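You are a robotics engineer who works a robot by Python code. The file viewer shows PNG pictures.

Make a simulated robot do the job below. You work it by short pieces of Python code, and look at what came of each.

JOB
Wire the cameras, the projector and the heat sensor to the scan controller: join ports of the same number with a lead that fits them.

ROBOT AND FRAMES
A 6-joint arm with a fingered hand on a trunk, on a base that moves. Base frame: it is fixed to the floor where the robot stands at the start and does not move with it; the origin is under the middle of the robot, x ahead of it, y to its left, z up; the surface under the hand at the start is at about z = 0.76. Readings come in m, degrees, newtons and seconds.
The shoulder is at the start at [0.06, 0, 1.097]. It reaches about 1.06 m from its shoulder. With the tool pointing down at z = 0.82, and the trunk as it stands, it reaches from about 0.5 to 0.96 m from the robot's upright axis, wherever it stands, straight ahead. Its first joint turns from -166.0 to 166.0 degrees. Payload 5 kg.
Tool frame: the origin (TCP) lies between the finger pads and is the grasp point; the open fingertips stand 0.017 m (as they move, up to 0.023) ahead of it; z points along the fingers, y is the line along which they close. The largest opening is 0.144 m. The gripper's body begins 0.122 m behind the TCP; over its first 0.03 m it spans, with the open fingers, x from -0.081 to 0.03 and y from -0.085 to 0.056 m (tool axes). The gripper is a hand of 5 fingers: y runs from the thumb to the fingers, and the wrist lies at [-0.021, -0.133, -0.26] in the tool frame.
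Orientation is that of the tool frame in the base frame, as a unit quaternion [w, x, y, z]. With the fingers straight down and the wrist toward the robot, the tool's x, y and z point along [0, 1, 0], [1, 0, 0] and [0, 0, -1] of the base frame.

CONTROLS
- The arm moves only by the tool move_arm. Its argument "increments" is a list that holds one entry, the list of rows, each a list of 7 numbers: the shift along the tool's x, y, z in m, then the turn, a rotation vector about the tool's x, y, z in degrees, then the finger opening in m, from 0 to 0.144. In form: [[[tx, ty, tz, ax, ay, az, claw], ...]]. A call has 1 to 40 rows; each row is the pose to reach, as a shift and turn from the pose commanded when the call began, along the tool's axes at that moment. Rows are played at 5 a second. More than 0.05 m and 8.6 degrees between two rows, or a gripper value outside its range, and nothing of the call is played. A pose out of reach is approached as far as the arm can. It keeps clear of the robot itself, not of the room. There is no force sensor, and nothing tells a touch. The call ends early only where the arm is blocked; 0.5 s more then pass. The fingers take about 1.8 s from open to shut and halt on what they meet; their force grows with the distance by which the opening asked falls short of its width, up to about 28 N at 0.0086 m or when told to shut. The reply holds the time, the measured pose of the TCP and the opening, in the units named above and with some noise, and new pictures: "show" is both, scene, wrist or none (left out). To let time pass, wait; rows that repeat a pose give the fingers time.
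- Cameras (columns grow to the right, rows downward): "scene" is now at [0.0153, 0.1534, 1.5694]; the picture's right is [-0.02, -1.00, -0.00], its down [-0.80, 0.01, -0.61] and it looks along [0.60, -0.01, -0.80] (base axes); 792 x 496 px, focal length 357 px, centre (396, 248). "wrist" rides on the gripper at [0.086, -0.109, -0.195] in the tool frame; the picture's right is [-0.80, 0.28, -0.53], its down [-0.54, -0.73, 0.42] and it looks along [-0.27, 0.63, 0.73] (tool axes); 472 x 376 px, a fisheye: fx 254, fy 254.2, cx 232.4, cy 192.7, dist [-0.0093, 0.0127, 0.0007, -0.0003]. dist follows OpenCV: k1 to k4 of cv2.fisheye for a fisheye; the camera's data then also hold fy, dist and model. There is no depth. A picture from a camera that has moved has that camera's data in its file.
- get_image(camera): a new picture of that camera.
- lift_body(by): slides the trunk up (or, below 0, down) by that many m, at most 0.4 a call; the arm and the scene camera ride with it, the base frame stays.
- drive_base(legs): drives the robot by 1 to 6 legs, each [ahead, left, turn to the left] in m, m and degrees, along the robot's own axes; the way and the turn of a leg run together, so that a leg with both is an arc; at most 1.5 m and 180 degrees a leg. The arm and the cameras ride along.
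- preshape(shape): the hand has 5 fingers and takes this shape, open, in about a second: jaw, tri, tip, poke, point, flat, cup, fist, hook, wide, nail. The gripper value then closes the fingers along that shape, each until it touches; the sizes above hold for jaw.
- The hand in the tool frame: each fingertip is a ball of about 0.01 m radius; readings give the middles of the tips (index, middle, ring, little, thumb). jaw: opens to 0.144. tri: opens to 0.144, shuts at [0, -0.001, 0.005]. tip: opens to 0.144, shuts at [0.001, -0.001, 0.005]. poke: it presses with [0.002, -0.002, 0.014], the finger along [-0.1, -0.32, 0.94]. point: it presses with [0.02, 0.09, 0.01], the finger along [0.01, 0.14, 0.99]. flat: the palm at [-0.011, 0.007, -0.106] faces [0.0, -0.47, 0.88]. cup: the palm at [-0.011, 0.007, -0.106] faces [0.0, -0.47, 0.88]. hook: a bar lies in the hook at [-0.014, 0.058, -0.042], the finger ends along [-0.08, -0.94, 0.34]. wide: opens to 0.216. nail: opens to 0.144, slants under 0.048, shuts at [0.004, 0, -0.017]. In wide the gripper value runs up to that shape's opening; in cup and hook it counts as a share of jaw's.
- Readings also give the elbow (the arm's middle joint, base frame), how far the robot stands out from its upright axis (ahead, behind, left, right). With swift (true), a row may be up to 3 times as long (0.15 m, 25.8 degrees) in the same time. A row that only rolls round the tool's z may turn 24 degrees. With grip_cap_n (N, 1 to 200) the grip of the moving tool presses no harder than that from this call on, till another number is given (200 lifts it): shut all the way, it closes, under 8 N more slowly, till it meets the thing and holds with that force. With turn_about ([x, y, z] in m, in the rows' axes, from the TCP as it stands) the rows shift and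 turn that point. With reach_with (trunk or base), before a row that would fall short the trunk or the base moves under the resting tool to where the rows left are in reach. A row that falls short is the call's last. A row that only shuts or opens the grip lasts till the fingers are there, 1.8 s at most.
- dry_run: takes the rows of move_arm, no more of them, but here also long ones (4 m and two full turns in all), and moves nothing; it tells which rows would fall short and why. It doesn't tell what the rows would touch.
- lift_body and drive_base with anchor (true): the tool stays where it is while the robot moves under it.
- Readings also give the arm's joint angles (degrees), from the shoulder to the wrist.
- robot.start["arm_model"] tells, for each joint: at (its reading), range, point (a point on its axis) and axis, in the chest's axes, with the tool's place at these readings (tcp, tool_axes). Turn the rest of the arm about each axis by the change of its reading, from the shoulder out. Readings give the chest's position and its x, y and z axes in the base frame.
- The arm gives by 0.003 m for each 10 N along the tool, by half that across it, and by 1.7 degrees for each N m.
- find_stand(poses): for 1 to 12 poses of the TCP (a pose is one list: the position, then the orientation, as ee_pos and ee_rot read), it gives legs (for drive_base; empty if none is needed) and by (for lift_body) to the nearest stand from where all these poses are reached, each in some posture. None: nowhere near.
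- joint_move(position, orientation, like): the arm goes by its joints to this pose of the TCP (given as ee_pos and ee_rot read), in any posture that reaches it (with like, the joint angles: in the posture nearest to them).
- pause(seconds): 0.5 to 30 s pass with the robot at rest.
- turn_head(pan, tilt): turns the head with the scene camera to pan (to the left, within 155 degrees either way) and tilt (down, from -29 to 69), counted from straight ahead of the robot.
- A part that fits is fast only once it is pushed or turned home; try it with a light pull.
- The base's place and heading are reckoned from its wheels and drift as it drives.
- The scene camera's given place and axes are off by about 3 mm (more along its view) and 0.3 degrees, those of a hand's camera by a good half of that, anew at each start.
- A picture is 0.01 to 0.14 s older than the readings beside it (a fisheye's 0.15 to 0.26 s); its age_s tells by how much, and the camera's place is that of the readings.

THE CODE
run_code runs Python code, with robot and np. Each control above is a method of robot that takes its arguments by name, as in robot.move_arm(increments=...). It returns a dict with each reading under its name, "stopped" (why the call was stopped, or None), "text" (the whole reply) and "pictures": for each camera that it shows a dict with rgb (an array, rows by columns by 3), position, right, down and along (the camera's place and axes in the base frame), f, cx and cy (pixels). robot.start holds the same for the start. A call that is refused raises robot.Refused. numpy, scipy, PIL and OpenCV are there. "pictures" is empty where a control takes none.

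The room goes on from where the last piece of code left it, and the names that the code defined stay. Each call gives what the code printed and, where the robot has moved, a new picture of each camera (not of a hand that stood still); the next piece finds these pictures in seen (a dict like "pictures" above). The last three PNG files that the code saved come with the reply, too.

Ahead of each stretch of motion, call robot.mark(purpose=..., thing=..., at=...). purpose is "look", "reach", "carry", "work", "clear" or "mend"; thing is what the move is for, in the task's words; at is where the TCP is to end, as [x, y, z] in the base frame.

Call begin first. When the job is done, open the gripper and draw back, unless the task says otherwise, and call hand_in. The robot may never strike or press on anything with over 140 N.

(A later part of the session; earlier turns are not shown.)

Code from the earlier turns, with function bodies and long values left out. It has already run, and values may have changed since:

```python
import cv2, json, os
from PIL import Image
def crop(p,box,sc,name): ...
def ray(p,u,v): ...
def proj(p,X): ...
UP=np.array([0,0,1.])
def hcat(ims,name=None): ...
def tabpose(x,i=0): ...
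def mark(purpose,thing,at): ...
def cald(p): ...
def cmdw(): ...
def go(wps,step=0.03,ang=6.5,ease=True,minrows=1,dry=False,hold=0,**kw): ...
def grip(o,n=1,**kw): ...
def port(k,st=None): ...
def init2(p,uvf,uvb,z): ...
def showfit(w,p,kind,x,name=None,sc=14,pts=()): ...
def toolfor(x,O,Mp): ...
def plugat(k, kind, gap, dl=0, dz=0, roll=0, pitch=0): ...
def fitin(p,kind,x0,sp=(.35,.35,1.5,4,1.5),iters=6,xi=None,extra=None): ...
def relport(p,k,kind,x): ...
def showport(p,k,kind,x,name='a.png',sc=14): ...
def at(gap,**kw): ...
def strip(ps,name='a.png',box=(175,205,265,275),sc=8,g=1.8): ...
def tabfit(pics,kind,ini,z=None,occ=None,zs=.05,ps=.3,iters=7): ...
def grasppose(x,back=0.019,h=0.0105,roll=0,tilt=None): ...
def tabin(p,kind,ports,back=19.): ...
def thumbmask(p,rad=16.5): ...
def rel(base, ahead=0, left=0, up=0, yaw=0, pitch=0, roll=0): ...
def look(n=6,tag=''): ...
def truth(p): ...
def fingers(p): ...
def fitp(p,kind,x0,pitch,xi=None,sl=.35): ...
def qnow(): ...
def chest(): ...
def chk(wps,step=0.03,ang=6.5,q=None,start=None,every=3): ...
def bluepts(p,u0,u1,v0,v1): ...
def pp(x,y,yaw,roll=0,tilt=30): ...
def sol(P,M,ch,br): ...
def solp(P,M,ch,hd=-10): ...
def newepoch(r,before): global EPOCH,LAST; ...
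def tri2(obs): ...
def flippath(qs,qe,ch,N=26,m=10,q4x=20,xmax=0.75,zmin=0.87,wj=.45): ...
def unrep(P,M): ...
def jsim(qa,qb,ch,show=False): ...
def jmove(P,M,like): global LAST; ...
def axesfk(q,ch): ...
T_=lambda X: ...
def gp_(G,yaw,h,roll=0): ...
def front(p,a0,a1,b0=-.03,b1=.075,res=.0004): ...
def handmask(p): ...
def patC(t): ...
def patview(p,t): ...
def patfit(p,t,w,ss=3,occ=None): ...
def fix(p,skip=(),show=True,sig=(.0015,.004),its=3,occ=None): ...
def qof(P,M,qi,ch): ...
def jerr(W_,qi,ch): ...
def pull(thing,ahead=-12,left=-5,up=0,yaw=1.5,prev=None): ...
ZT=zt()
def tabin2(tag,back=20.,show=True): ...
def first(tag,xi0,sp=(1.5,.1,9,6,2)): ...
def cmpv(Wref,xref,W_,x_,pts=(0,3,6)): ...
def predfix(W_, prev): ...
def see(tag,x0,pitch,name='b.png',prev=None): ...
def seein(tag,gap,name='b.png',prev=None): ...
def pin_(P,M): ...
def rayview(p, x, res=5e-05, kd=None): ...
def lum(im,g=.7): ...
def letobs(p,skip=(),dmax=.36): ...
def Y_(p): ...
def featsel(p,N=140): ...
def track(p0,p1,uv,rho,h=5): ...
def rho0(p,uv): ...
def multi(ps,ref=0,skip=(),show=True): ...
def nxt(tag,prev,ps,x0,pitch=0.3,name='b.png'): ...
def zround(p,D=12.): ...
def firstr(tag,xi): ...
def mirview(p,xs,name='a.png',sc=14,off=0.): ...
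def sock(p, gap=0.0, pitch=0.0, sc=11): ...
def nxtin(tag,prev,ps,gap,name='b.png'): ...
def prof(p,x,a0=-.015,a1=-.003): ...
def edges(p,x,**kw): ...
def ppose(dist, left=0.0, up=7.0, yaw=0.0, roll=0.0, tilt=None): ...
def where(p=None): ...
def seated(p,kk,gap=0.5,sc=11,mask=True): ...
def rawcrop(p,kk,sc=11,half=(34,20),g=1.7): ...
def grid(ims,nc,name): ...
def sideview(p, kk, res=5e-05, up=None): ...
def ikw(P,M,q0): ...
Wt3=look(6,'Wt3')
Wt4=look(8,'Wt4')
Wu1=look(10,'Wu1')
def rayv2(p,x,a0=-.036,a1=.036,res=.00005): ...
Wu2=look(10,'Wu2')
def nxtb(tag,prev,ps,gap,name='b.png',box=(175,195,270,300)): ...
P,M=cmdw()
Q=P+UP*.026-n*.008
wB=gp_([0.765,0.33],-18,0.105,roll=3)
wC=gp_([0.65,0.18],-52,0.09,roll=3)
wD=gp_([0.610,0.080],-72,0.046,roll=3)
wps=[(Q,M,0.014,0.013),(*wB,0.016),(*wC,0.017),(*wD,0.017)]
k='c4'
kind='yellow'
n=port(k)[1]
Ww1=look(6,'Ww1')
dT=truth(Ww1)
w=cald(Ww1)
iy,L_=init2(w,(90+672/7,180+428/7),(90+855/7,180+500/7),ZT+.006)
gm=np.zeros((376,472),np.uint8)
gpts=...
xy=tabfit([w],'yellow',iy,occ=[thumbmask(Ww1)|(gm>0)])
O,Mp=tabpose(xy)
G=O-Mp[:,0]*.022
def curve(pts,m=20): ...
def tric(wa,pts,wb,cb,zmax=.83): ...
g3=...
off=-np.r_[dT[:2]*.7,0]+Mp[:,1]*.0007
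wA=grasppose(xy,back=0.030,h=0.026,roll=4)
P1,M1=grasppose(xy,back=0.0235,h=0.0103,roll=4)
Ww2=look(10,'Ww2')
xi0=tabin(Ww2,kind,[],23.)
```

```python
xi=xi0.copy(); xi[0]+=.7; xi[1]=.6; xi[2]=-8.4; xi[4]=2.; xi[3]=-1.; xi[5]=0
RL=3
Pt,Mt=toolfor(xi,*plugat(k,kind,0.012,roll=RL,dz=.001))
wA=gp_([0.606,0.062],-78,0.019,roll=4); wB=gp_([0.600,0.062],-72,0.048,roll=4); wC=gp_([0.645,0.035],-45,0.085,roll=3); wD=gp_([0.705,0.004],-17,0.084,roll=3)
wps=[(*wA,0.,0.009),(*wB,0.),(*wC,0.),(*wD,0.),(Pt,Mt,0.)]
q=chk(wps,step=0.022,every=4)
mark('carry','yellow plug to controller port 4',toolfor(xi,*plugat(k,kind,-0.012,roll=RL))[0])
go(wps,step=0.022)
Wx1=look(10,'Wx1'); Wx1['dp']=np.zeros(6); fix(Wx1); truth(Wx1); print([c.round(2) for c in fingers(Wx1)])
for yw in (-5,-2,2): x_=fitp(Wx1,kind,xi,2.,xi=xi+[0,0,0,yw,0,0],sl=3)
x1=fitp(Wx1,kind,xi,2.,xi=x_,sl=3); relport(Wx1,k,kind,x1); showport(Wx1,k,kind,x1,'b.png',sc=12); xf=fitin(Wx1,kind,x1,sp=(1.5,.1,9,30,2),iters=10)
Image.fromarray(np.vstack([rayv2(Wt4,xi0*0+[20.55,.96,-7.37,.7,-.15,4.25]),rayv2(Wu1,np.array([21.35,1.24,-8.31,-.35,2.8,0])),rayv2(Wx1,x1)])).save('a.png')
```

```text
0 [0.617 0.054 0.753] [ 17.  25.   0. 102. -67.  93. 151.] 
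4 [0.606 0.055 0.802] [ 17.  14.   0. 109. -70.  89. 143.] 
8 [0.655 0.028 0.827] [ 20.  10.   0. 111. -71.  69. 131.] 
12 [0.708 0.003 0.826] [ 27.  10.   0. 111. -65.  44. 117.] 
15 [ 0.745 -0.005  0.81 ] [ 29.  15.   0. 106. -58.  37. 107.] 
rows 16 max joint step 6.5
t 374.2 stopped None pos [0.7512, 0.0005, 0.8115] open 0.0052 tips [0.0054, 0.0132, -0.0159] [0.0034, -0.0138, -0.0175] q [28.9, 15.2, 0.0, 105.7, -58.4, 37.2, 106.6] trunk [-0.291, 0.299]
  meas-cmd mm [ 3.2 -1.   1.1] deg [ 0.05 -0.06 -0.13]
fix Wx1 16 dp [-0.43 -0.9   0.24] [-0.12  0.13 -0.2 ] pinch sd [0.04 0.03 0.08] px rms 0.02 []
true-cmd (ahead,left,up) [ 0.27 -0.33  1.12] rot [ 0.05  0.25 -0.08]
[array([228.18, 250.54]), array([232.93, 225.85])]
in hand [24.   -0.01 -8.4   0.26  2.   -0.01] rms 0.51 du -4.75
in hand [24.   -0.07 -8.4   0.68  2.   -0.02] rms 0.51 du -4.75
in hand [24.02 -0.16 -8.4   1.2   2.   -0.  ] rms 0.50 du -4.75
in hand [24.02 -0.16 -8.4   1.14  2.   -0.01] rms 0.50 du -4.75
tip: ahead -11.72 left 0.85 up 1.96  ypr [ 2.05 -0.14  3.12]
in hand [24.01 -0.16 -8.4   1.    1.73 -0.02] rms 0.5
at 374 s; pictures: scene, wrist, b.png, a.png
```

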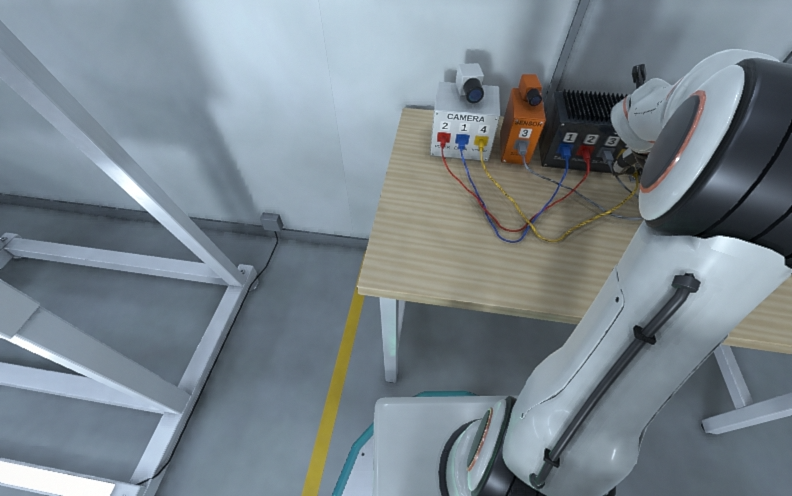

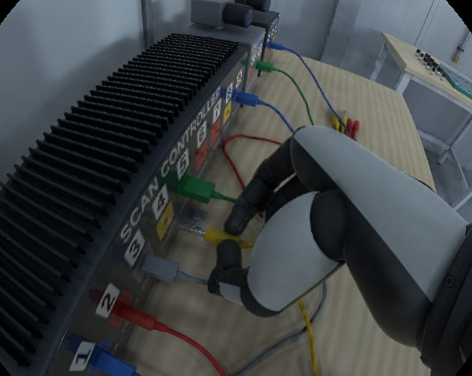

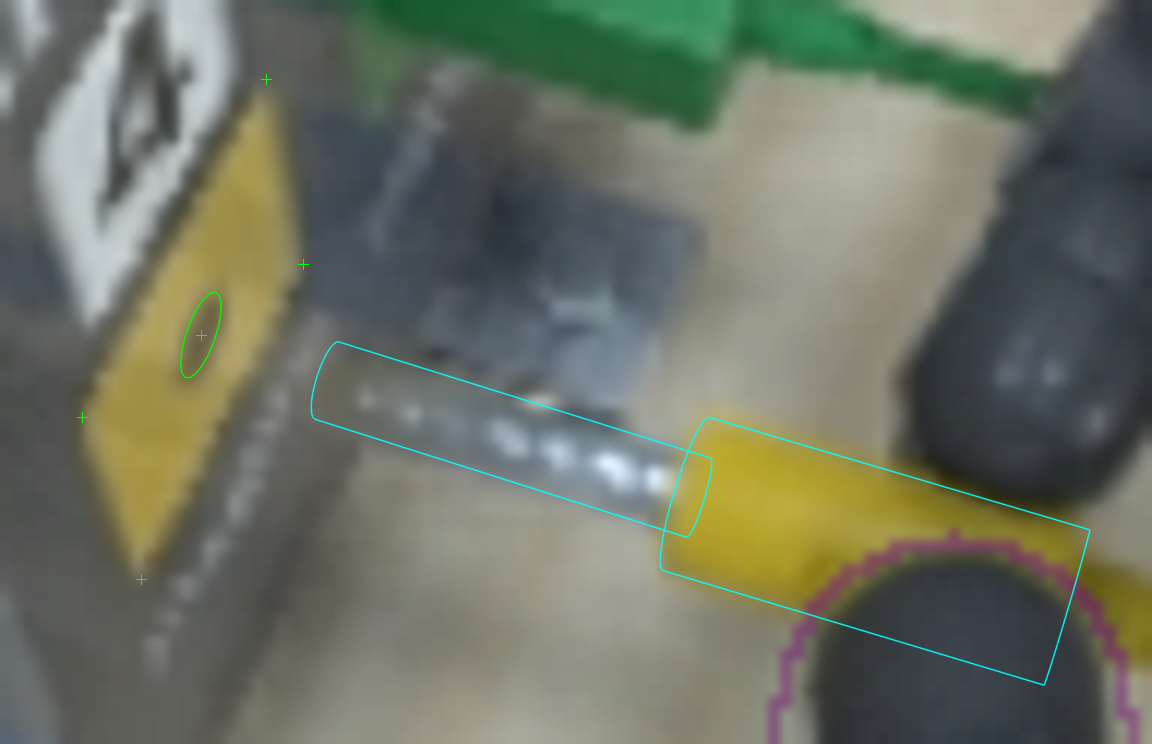

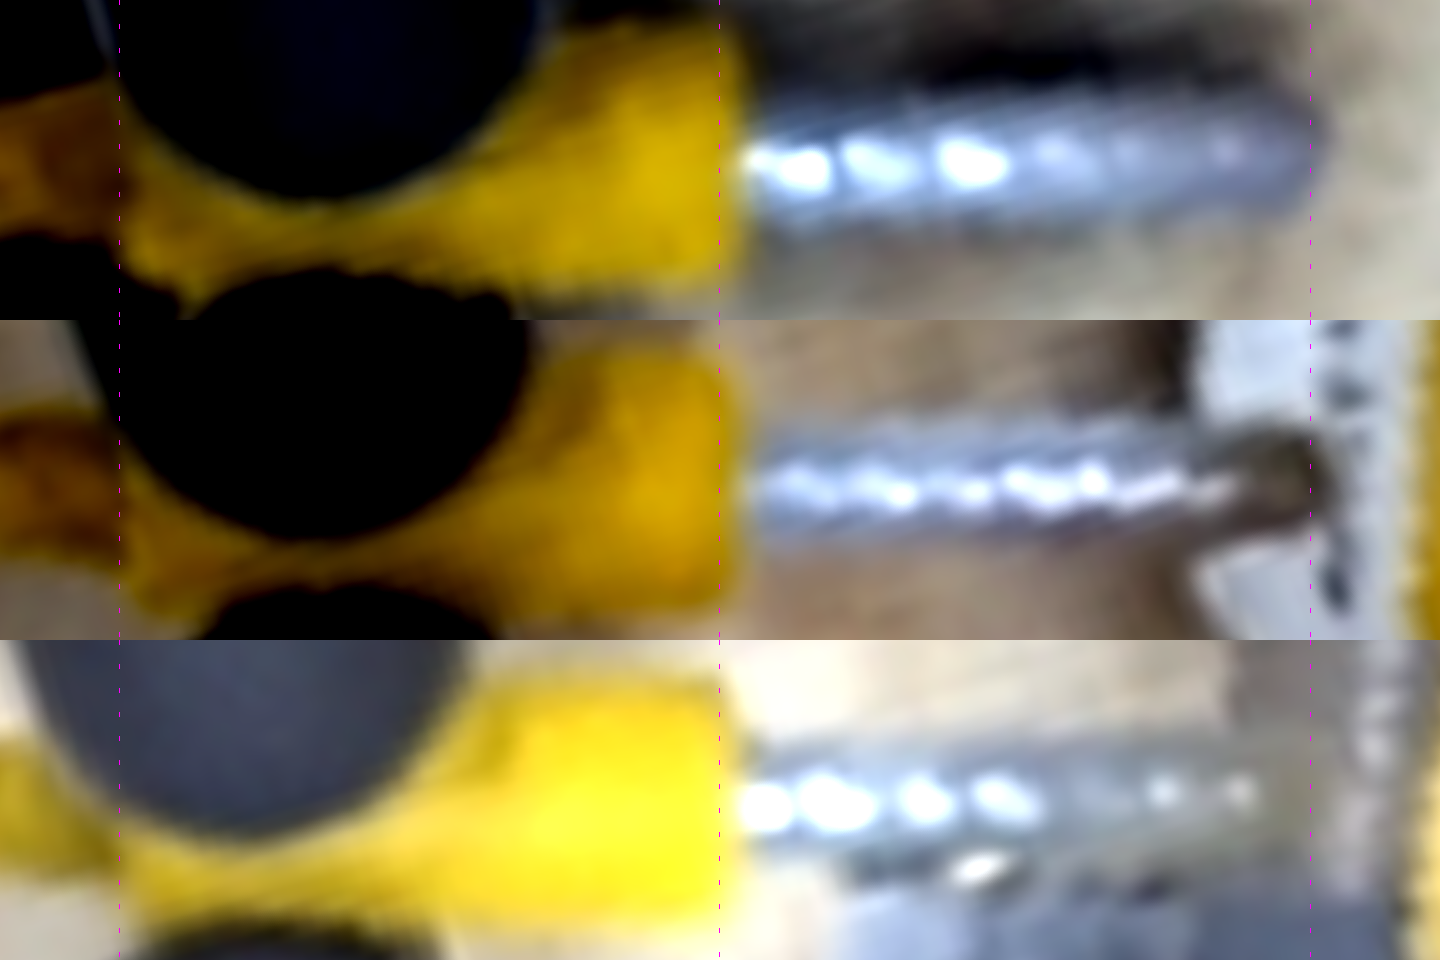

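```python
PT=0.7; x1=fitp(Wx1,kind,x1*[1,1,1,1,0,0]+[0,0,.3,-.7,0,0],PT,sl=3); O,Mp=relport(Wx1,k,kind,x1); REF=(O,Mp,cmdw())
P,M=at(0.0022,roll=RL); go([(P,M,0.)],step=0.005,hold=1)
Wx2=look(10,'Wx2'); Wx2['dp']=np.zeros(6); predfix(Wx2,Wx1); multi([Wx1,Wx2],ref=1)
x2=fitp(Wx2,kind,x1,PT,sl=3); O,Mp=relport(Wx2,k,kind,x2); REF=(O,Mp,cmdw()); showport(Wx2,k,kind,x2,'b.png',sc=14); xf=fitin(Wx2,kind,x2,sp=(1.5,.1,9,30,2),iters=10)
Image.fromarray(np.vstack([rayv2(Wt4,np.array([20.55,.96,-7.37,.7,-.15,4.25])),rayv2(Wu2,np.array([21.33,1.22,-8.31,-.43,2.8,0])),rayv2(Wx2,x2)])).save('a.png')
```

```text
in hand [23.93 -0.   -8.1   0.48  0.7  -0.02] rms 0.51 du -4.75
tip: ahead -11.80 left 0.43 up 1.02  ypr [ 1.47 -1.47  3.09]
t 375.5 stopped None pos [0.7579, -0.0001, 0.8093] open 0.0052 tips [0.0054, 0.0132, -0.0159] [0.0034, -0.0138, -0.0175] q [28.2, 16.4, 0.0, 104.9, -60.8, 37.4, 111.2] trunk [-0.291, 0.299]
  meas-cmd mm [ 0.1 -0.7  1.2] deg [ 0.04  0.21 -0.07]
used [132] med|e| 0.21 letter med 0.31 [16, 15]
Wx1 sd [0.03 0.03 0.06] true-cmd (ahead,left,up) [ 0.27 -0.35  1.1 ] rot [ 0.03  0.26 -0.08]
Wx2 sd [0.03 0.03 0.06] true-cmd (ahead,left,up) [ 0.22 -0.46  1.19] rot [ 0.25  0.13 -0.01]
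in hand [24.05 -0.01 -8.1   0.29  0.7  -0.03] rms 0.54 du -5.04
tip: ahead -2.08 left -0.22 up 0.16  ypr [-0.12  0.11  3.18]
in hand [24.53 -0.01 -8.11  4.79  8.68  0.13] rms 0.52
at 376 s; pictures: scene, wrist, b.png, a.png
```

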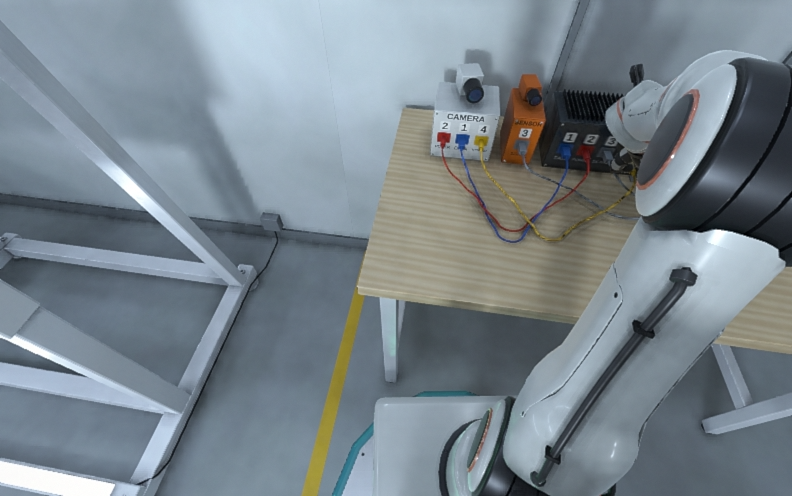

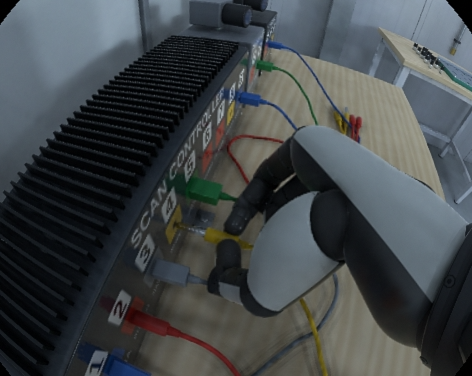

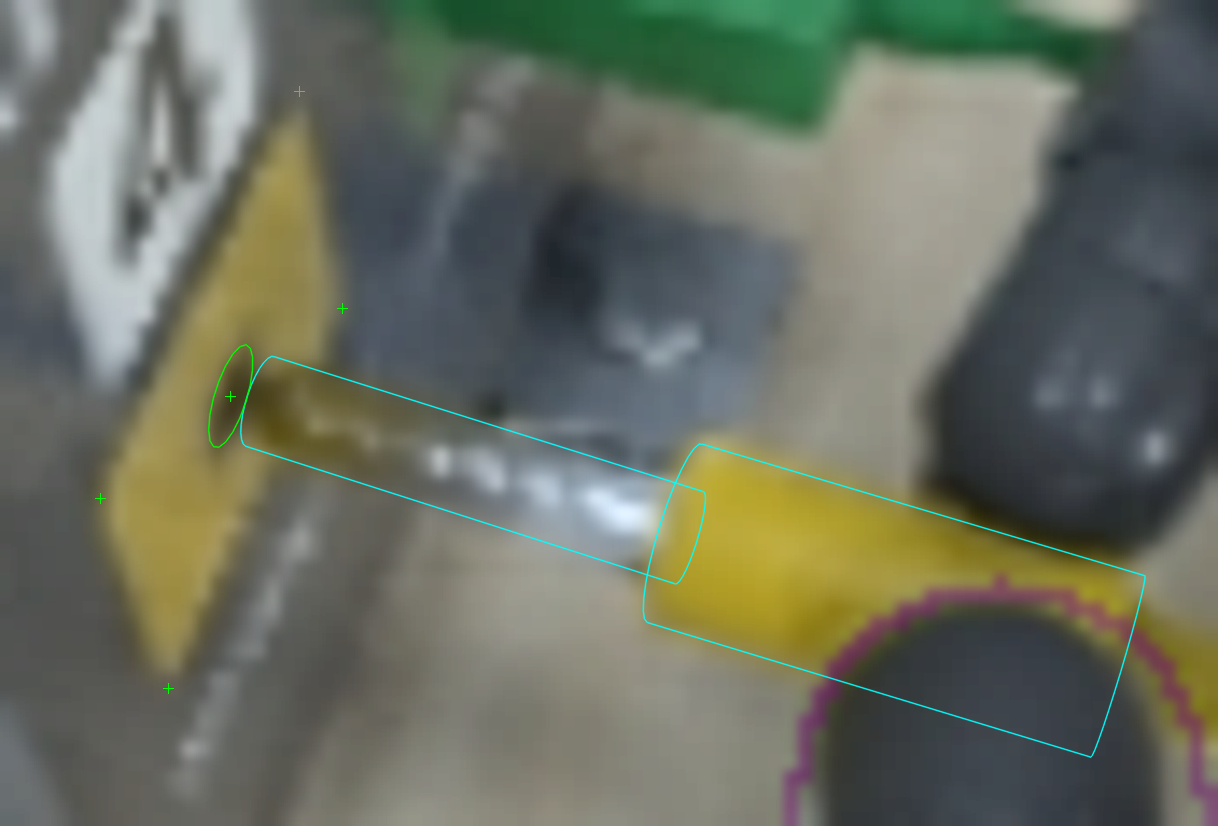

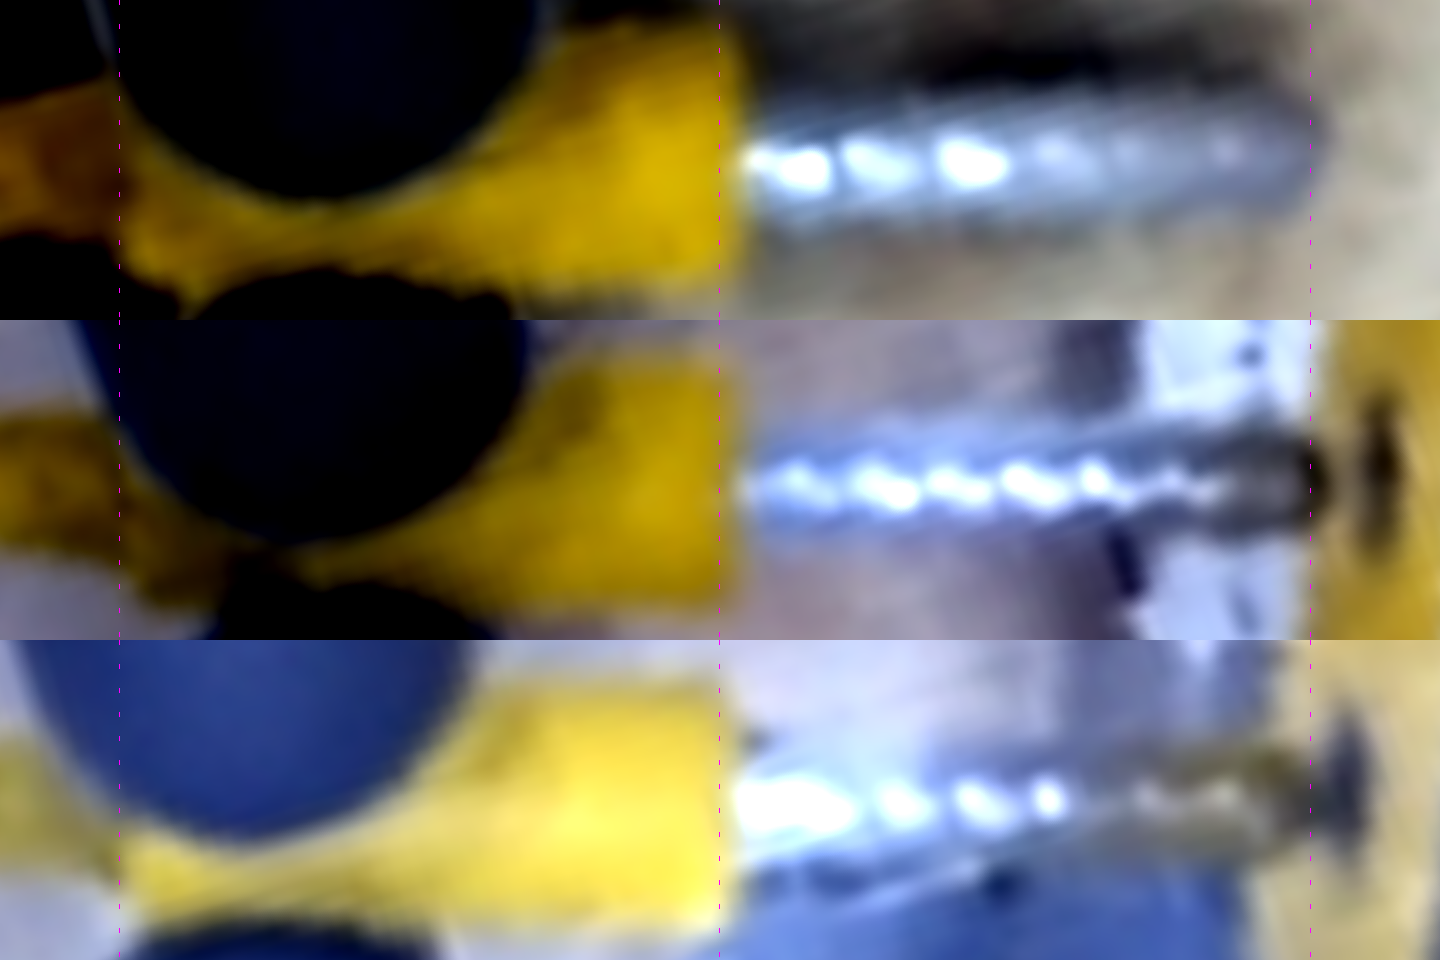

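```python
b=cmdw(); mark('work','yellow plug into controller port 4',b[0]+n*.014)
go([(*rel(b,ahead=1.5,left=0.35,up=0.0),0.),(*rel(b,ahead=8,left=0.5,up=0.0),0.)],step=0.002,hold=1)
Wx3,x3,REF=nxt('Wx3',Wx2,[Wx1,Wx2],x2,PT); where(Wx3)
```

```text
t 377.2 stopped None pos [0.7665, -0.0004, 0.8092] open 0.0053 tips [0.0054, 0.0132, -0.0159] [0.0034, -0.0138, -0.0175] q [27.8, 17.6, 0.0, 103.5, -60.7, 37.9, 111.0] trunk [-0.291, 0.299]
  meas-cmd mm [ 0.7 -0.1  1.1] deg [ 0.04  0.21 -0.07]
true-cmd (ahead,left,up) [-0.27 -0.1   1.24] rot [ 0.24  0.16 -0.07]
in hand [24.05 -0.01 -8.1  -0.15  0.71 -0.07] rms 0.53 du -5.31
tip: ahead 5.43 left 0.17 up 0.16  ypr [-0.62  0.06  3.13]
pinch [-48.03   0.3    8.2 ] ypr [-0.43 -0.64  3.2 ]
at 377 s; pictures: scene, wrist, b.png, a.png
```

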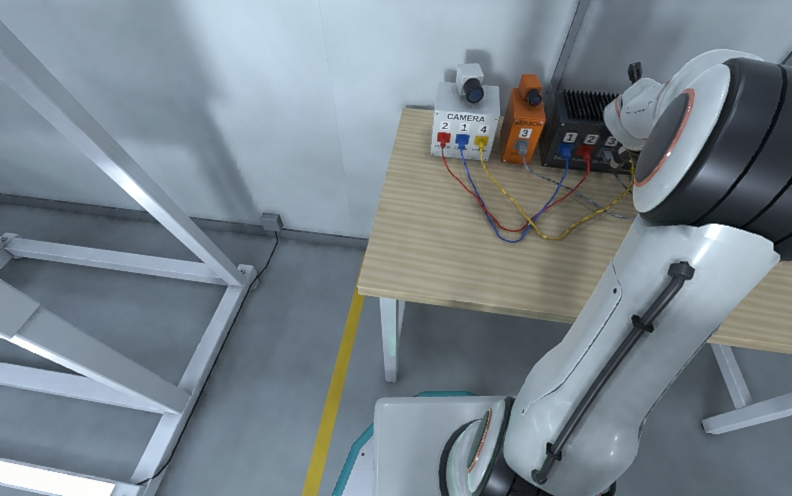

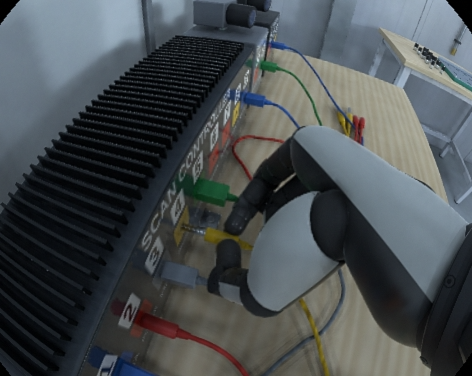

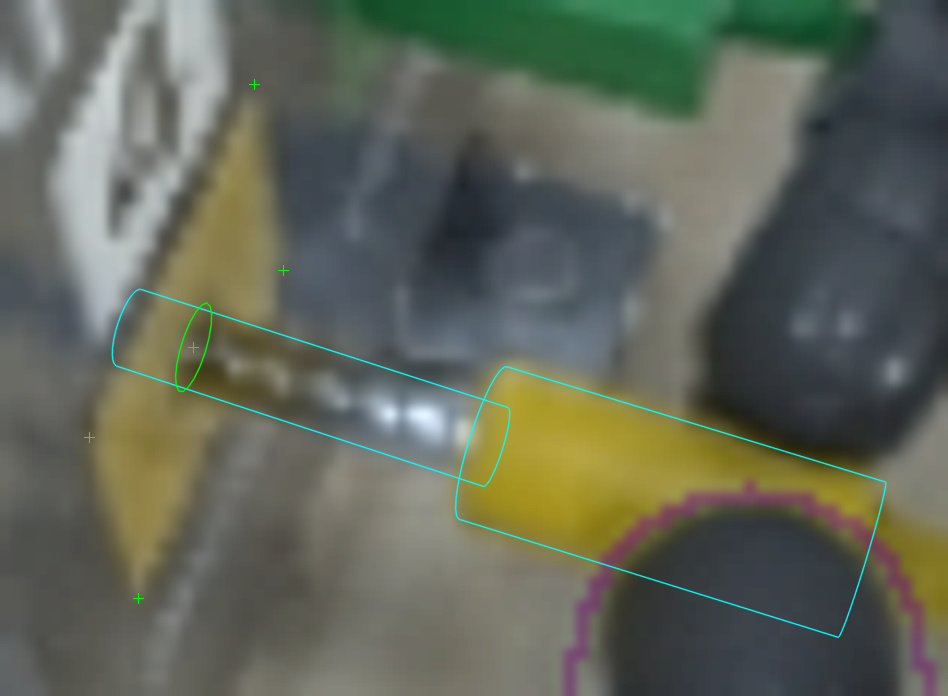

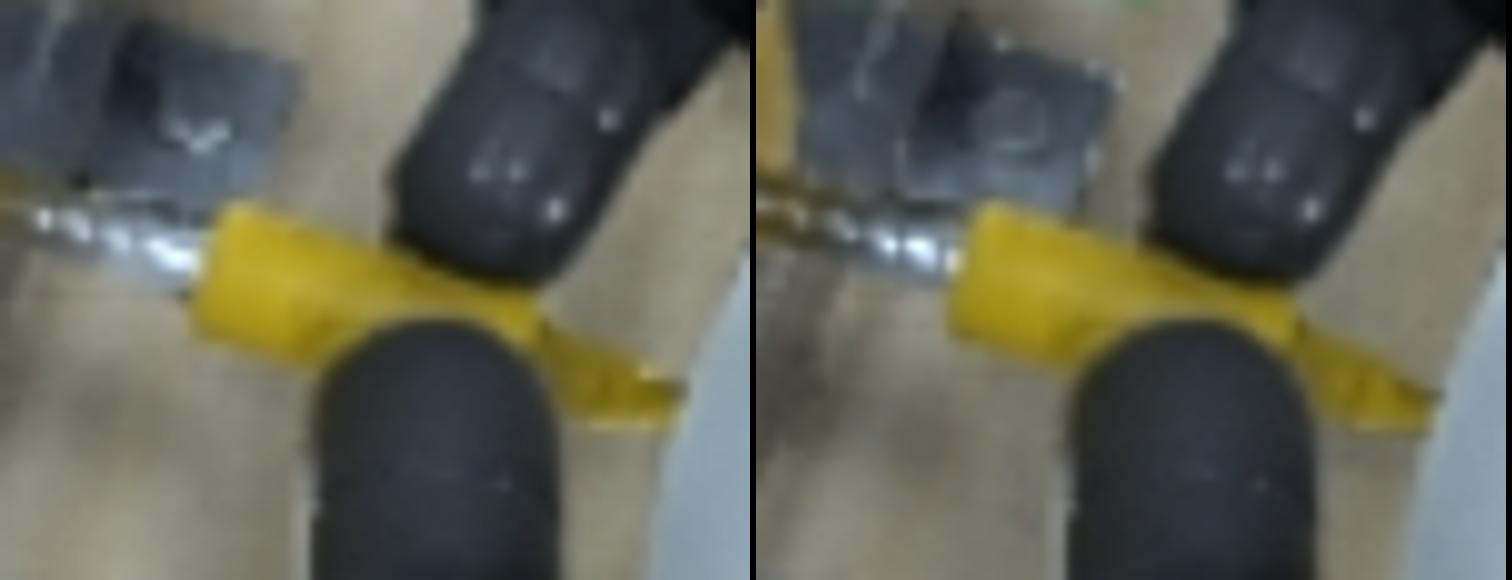

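```python
go([(*rel(cmdw(),ahead=10.5,left=0.3,up=0.0),0.)],step=0.004,hold=1,grip_cap_n=15)
Wx4,s4=nxtb('Wx4',Wx3,[Wx1,Wx2,Wx3],15.,box=(160,180,265,300))
```

```text
t 378.5 stopped None pos [0.7746, -0.0029, 0.8084] open 0.0044 tips [0.0047, 0.0117, -0.0167] [0.0016, -0.0144, -0.0176] q [27.4, 18.7, 0.0, 101.8, -60.7, 38.8, 110.8] trunk [-0.291, 0.299]
  meas-cmd mm [-1.6 -1.1  0.3] deg [-0.13 -0.1  -0.46]
true-cmd (ahead,left,up) [-2.65 -0.67  1.37] rot [ 0.12  0.02 -0.34]
pinch [-39.91   0.04   8.33] ypr [-0.7  -0.49  3.08]
socket: gap,left,up,ypr [17.   -0.16  0.05 -0.87  0.04 -0.  ] | in hand [23.  -0.  -8.3 -0.1  0.5 -3.1] du -4.9
at 379 s; pictures: scene, wrist, b.png
```

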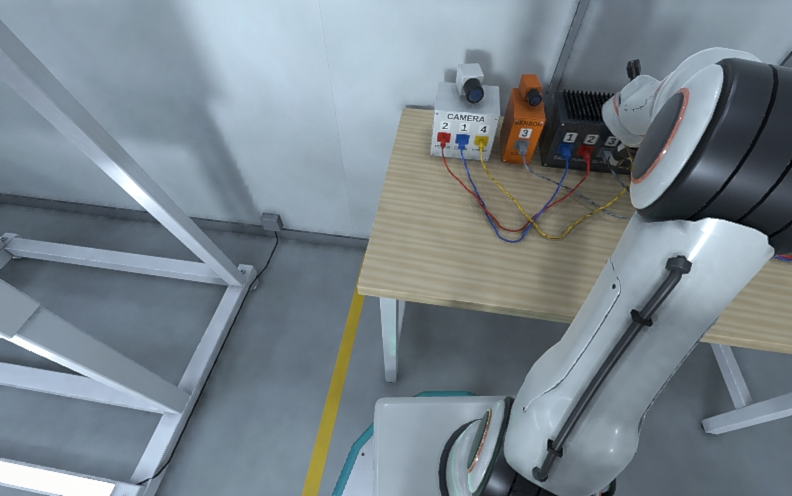

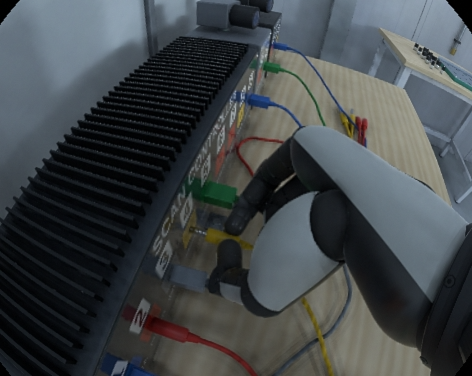

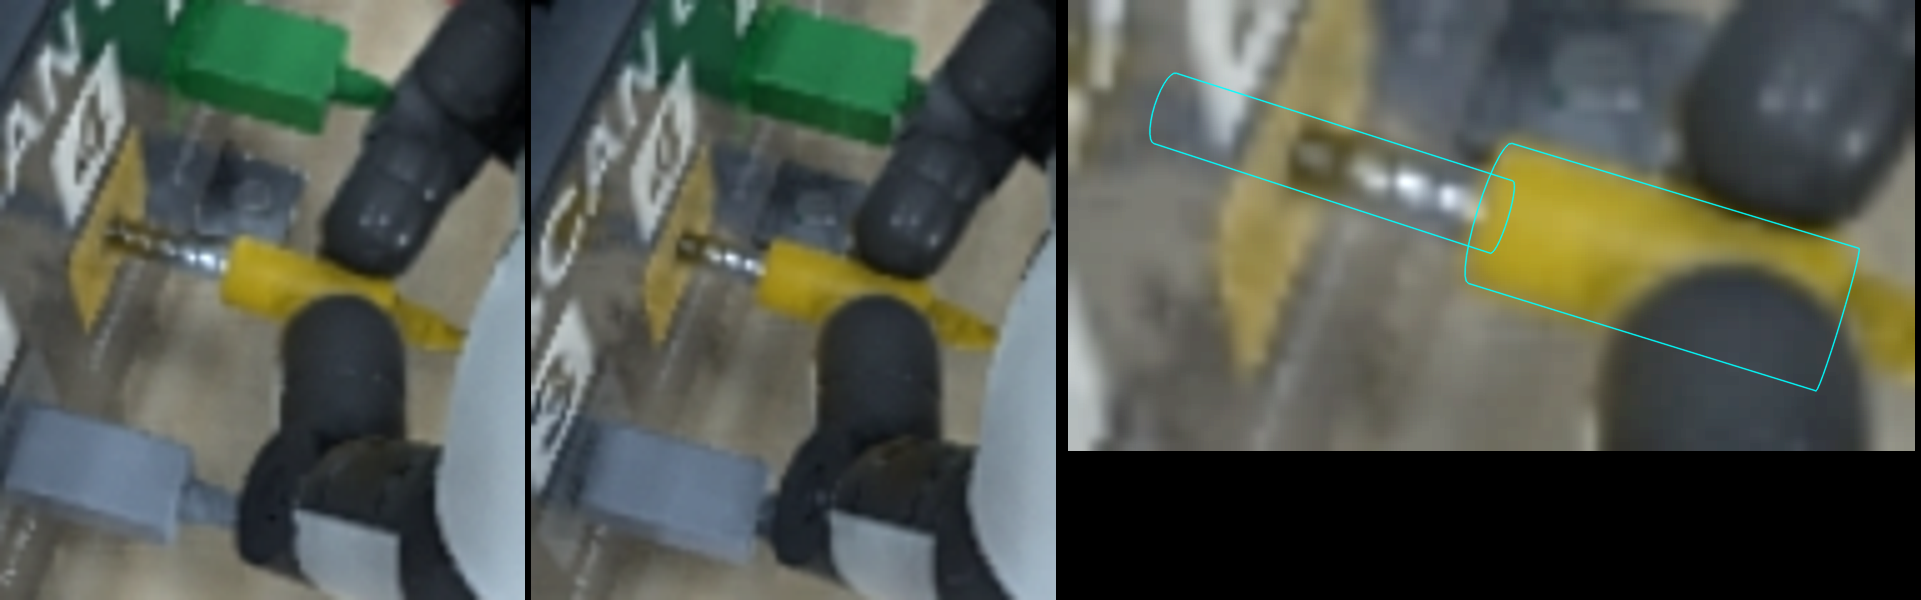

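```python
go([(*ppose(40,0.3,7.1,0,3),0.014)],step=0.006,grip_cap_n=200)
go([(*ppose(57.5,0.6,6.6,0,3),0.014)],step=0.008)
Wx5=look(6,'Wx5'); Wx5['dp']=np.zeros(6); multi([Wx1,Wx2,Wx5],ref=1,skip=['P'+k],show=False); truth(Wx5); where(Wx5)
x,im=sock(Wx5,17.); hcat([np.array(strip([Wx5],None,box=(150,180,275,300),sc=7)),im],'b.png'); seated(Wx5,'c3'); seated(Wx5,'c5'); seated(Wx5,'c2');
```

```text
t 379.2 stopped None pos [0.7747, -0.0024, 0.8085] open 0.0113 tips [0.0055, 0.0149, -0.0173] [0.0029, -0.0159, -0.0173] q [27.6, 18.4, 0.0, 102.5, -61.1, 37.6, 111.8] trunk [-0.291, 0.299]
  meas-cmd mm [ 1.1 -0.7  0.2] deg [-0.15  0.   -0.25]
t 380.8 stopped None pos [0.7581, -0.0001, 0.807] open 0.0139 tips [0.0035, 0.018, -0.0148] [0.0027, -0.0177, -0.017] q [28.3, 16.2, 0.0, 105.7, -61.5, 36.3, 112.6] trunk [-0.291, 0.299]
  meas-cmd mm [ 1.7 -1.7 -0.8] deg [ 0.07 -0.02 -0.19]
true-cmd (ahead,left,up) [ 1.06 -0.3  -0.45] rot [ 0.04  0.03 -0.2 ]
pinch [-56.44   0.3    6.15] ypr [-0.2  -0.03  3.04]
socket: gap,left,up,ypr [16.13 -0.07  0.05 -1.9  -0.03 -0.01] | in hand [40.3  1.2 -6.1 -1.7  0.1 -3. ] du -8.5
Wx5 c3 gap,left,up,ypr [ 2.21  0.17 -0.03  3.   -0.04  0.29] sd gap 0.12
Wx5 c5 gap,left,up,ypr [ 1.4   0.1  -0.11  3.73  0.21  0.61] sd gap 0.07
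Wx5 c2 gap,left,up,ypr [-0.12  0.55  0.05  0.94 -0.24 -0.07] sd gap 0.12
at 381 s; pictures: scene, wrist, b.png
```

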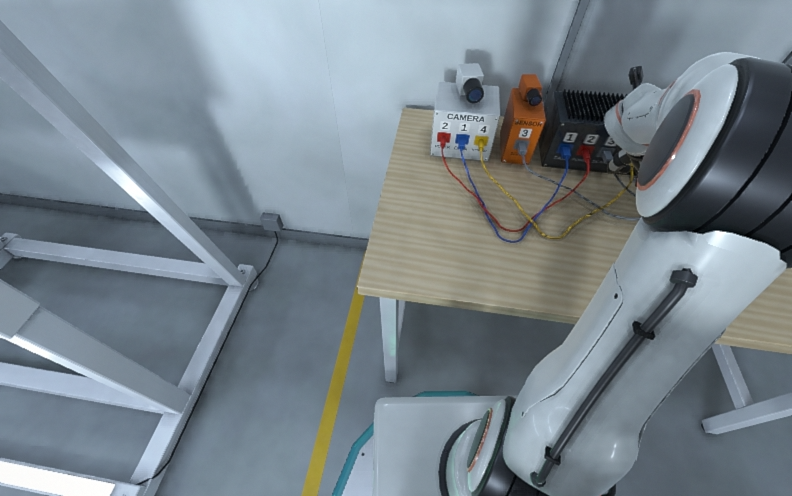

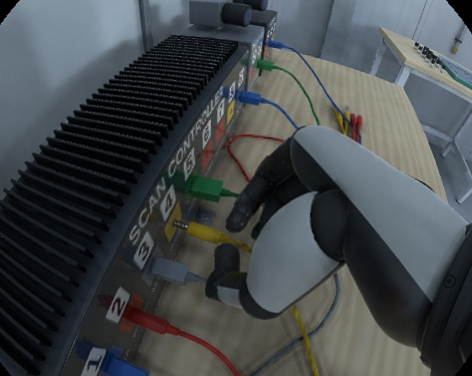

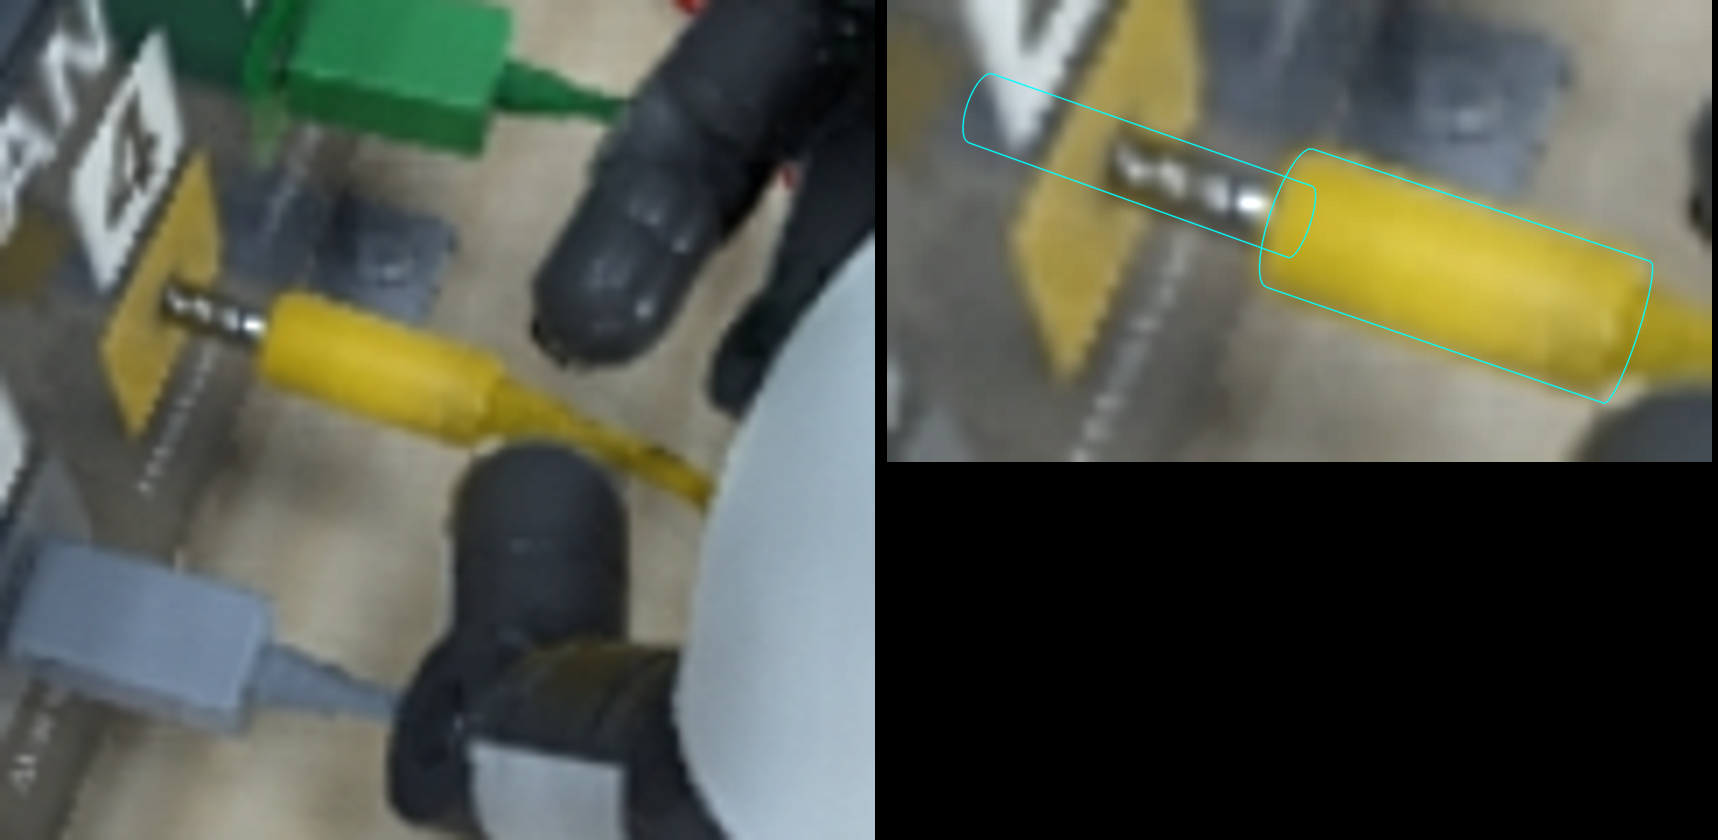

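```python
go([(*ppose(57.0,1.3,7.6,0,3),0.009),(*ppose(57.0,1.3,7.6,0,3),0.0)],step=0.005,grip_cap_n=12)
mark('work','yellow plug into controller port 4',ppose(39,0.7,7.8,0,3)[0])
go([(*ppose(52,1.0,7.2,0,3),0.),(*ppose(37.5,1.3,7.0,-0.6,3),0.)],step=0.003,hold=1,grip_cap_n=15)
Wx6=look(6,'Wx6'); Wx6['dp']=np.zeros(6); multi([Wx1,Wx2,Wx6],ref=1,skip=['P'+k],show=False); truth(Wx6); where(Wx6)
x,im=sock(Wx6,2.); hcat([np.array(strip([Wx6],None,box=(150,180,275,300),sc=7)),im],'b.png')
```

```text
t 381.5 stopped None pos [0.7579, 0.0005, 0.8088] open 0.001 tips [0.0048, 0.0111, -0.015] [0.0035, -0.0122, -0.0169] q [28.3, 16.0, 0.0, 105.8, -61.4, 36.4, 112.4] trunk [-0.291, 0.299]
  meas-cmd mm [ 0.9 -1.7  0. ] deg [ 0.08  0.09 -0.19]
t 383.8 stopped None pos [0.7737, -0.0026, 0.8081] open 0.0002 tips [0.0056, 0.0091, -0.0136] [0.0031, -0.0114, -0.0181] q [27.6, 18.4, 0.0, 102.4, -60.6, 38.2, 111.3] trunk [-0.291, 0.299]
  meas-cmd mm [-2.5 -1.4 -0.1] deg [ 0.33 -0.03 -0.11]
true-cmd (ahead,left,up) [-3.99 -1.25  0.92] rot [ 0.3   0.19 -0.19]
pinch [-41.49   0.05   7.92] ypr [-0.78 -0.19  3.3 ]
socket: gap,left,up,ypr [-0.75  0.06  0.02 -1.18 -0.03  0.02] | in hand [42.3  0.4 -7.9 -0.4  0.2 -3.3] du -2.0
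at 384 s; pictures: scene, wrist, b.png
```

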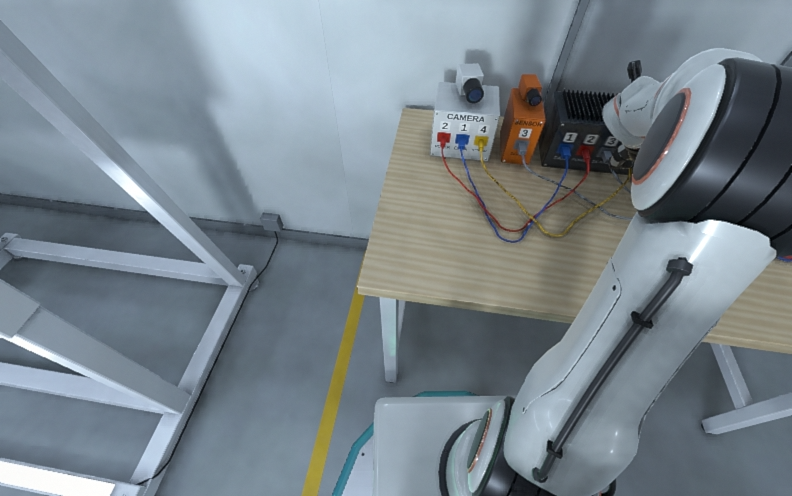

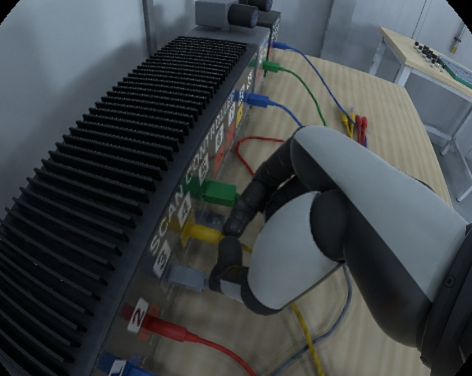

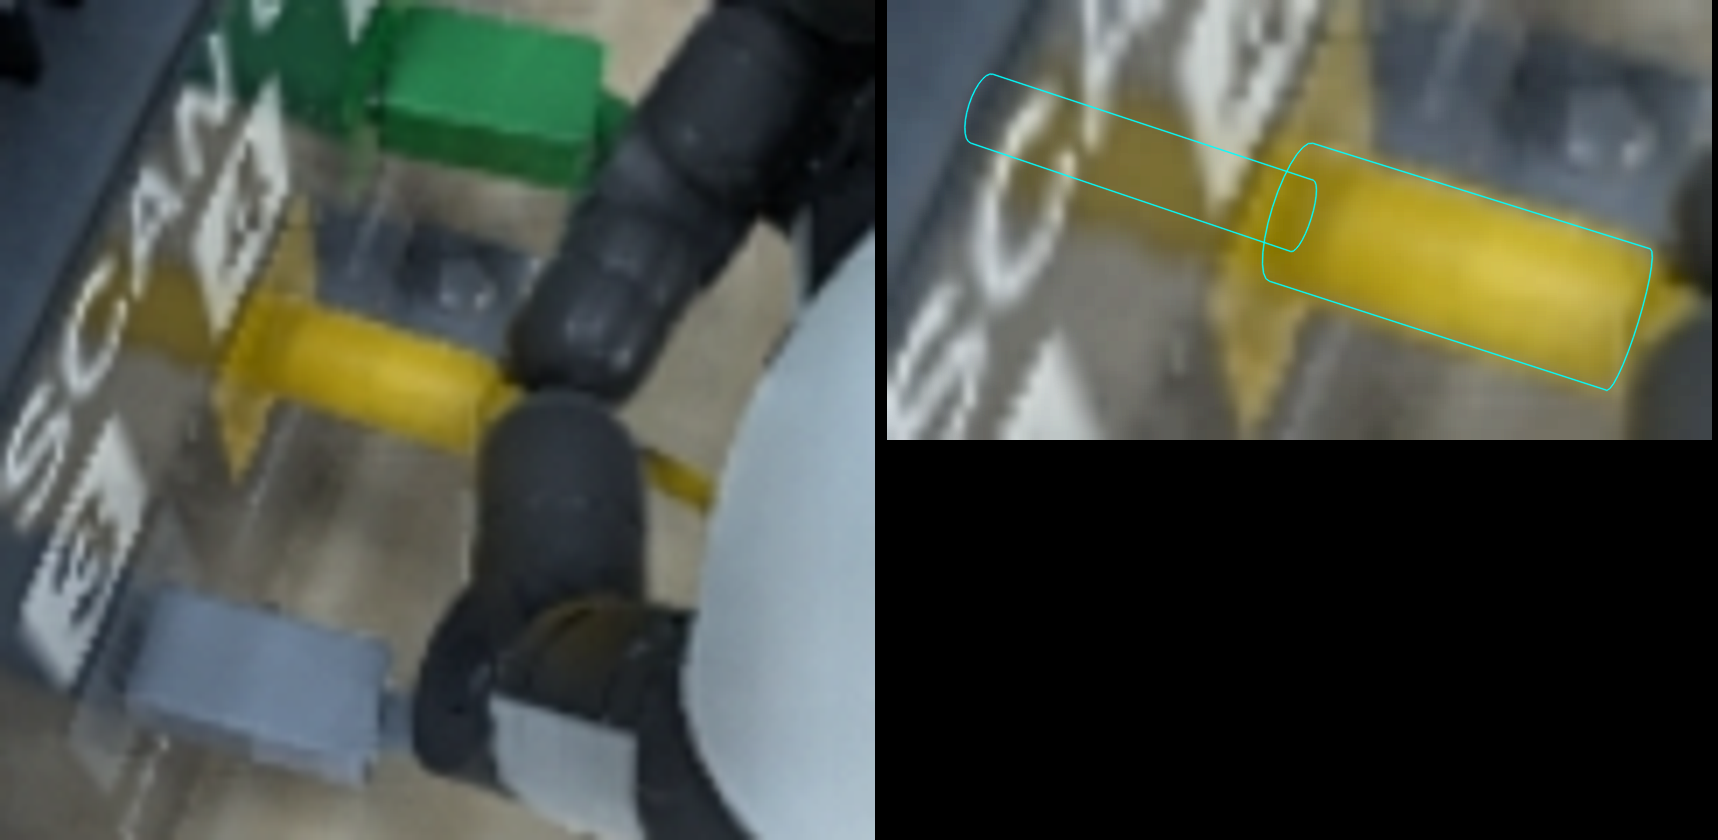

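```python
go([(*ppose(35.0,2.0,7.0,-0.9,3),0.)],step=0.003,hold=1,grip_cap_n=15)
Wx7=look(6,'Wx7'); Wx7['dp']=np.zeros(6); multi([Wx1,Wx2,Wx7],ref=1,skip=['P'+k],show=False); truth(Wx7); where(Wx7); x,im7=sock(Wx7,0.)
P,M=ppose(45.5,0.6,7.2,0,3); mark('work','yellow plug in controller port 4',P)
go([(P,M,0.0)],step=0.006,grip_cap_n=3)
Wx8=look(6,'Wx8'); Wx8['dp']=np.zeros(6); multi([Wx1,Wx2,Wx8],ref=1,skip=['P'+k],show=False); truth(Wx8); where(Wx8); x,im8=sock(Wx8,0.)
hcat([im7,im8],'b.png')
```

```text
t 384.3 stopped None pos [0.7738, -0.0027, 0.8079] open 0.0002 tips [0.0054, 0.0088, -0.0165] [0.0031, -0.0114, -0.0181] q [27.5, 18.6, 0.0, 102.1, -60.5, 38.7, 111.5] trunk [-0.291, 0.299]
  meas-cmd mm [-5.  -1.7 -0.3] deg [ 0.24  0.1  -0.31]
true-cmd (ahead,left,up) [-6.4  -2.06  0.7 ] rot [ 0.3   0.17 -0.06]
pinch [-41.4   -0.06   7.7 ] ypr [-0.96 -0.18  3.3 ]
socket: gap,left,up,ypr [-0.96  0.1   0.   -0.9  -0.04  0.02] | in hand [42.4  0.4 -7.7  0.1  0.1 -3.3] du -2.1
t 385.2 stopped None pos [0.7715, -0.0005, 0.8093] open 0.0002 tips [0.005, 0.009, -0.0149] [0.004, -0.012, -0.0174] q [27.9, 17.8, 0.0, 103.1, -60.5, 37.1, 111.3] trunk [-0.291, 0.299]
  meas-cmd mm [ 3.3 -0.1  0.9] deg [ 0.15 -0.03 -0.05]
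true-cmd (ahead,left,up) [ 3.06 -0.43  1.06] rot [ 0.15  0.03 -0.13]
pinch [-42.44   0.17   8.26] ypr [-0.13 -0.03  3.15]
socket: gap,left,up,ypr [-0.75  0.13 -0.   -1.42 -0.03  0.02] | in hand [43.2  0.6 -8.3 -1.3  0.1 -3.1] du -3.1
at 385 s; pictures: scene, wrist, b.png
```

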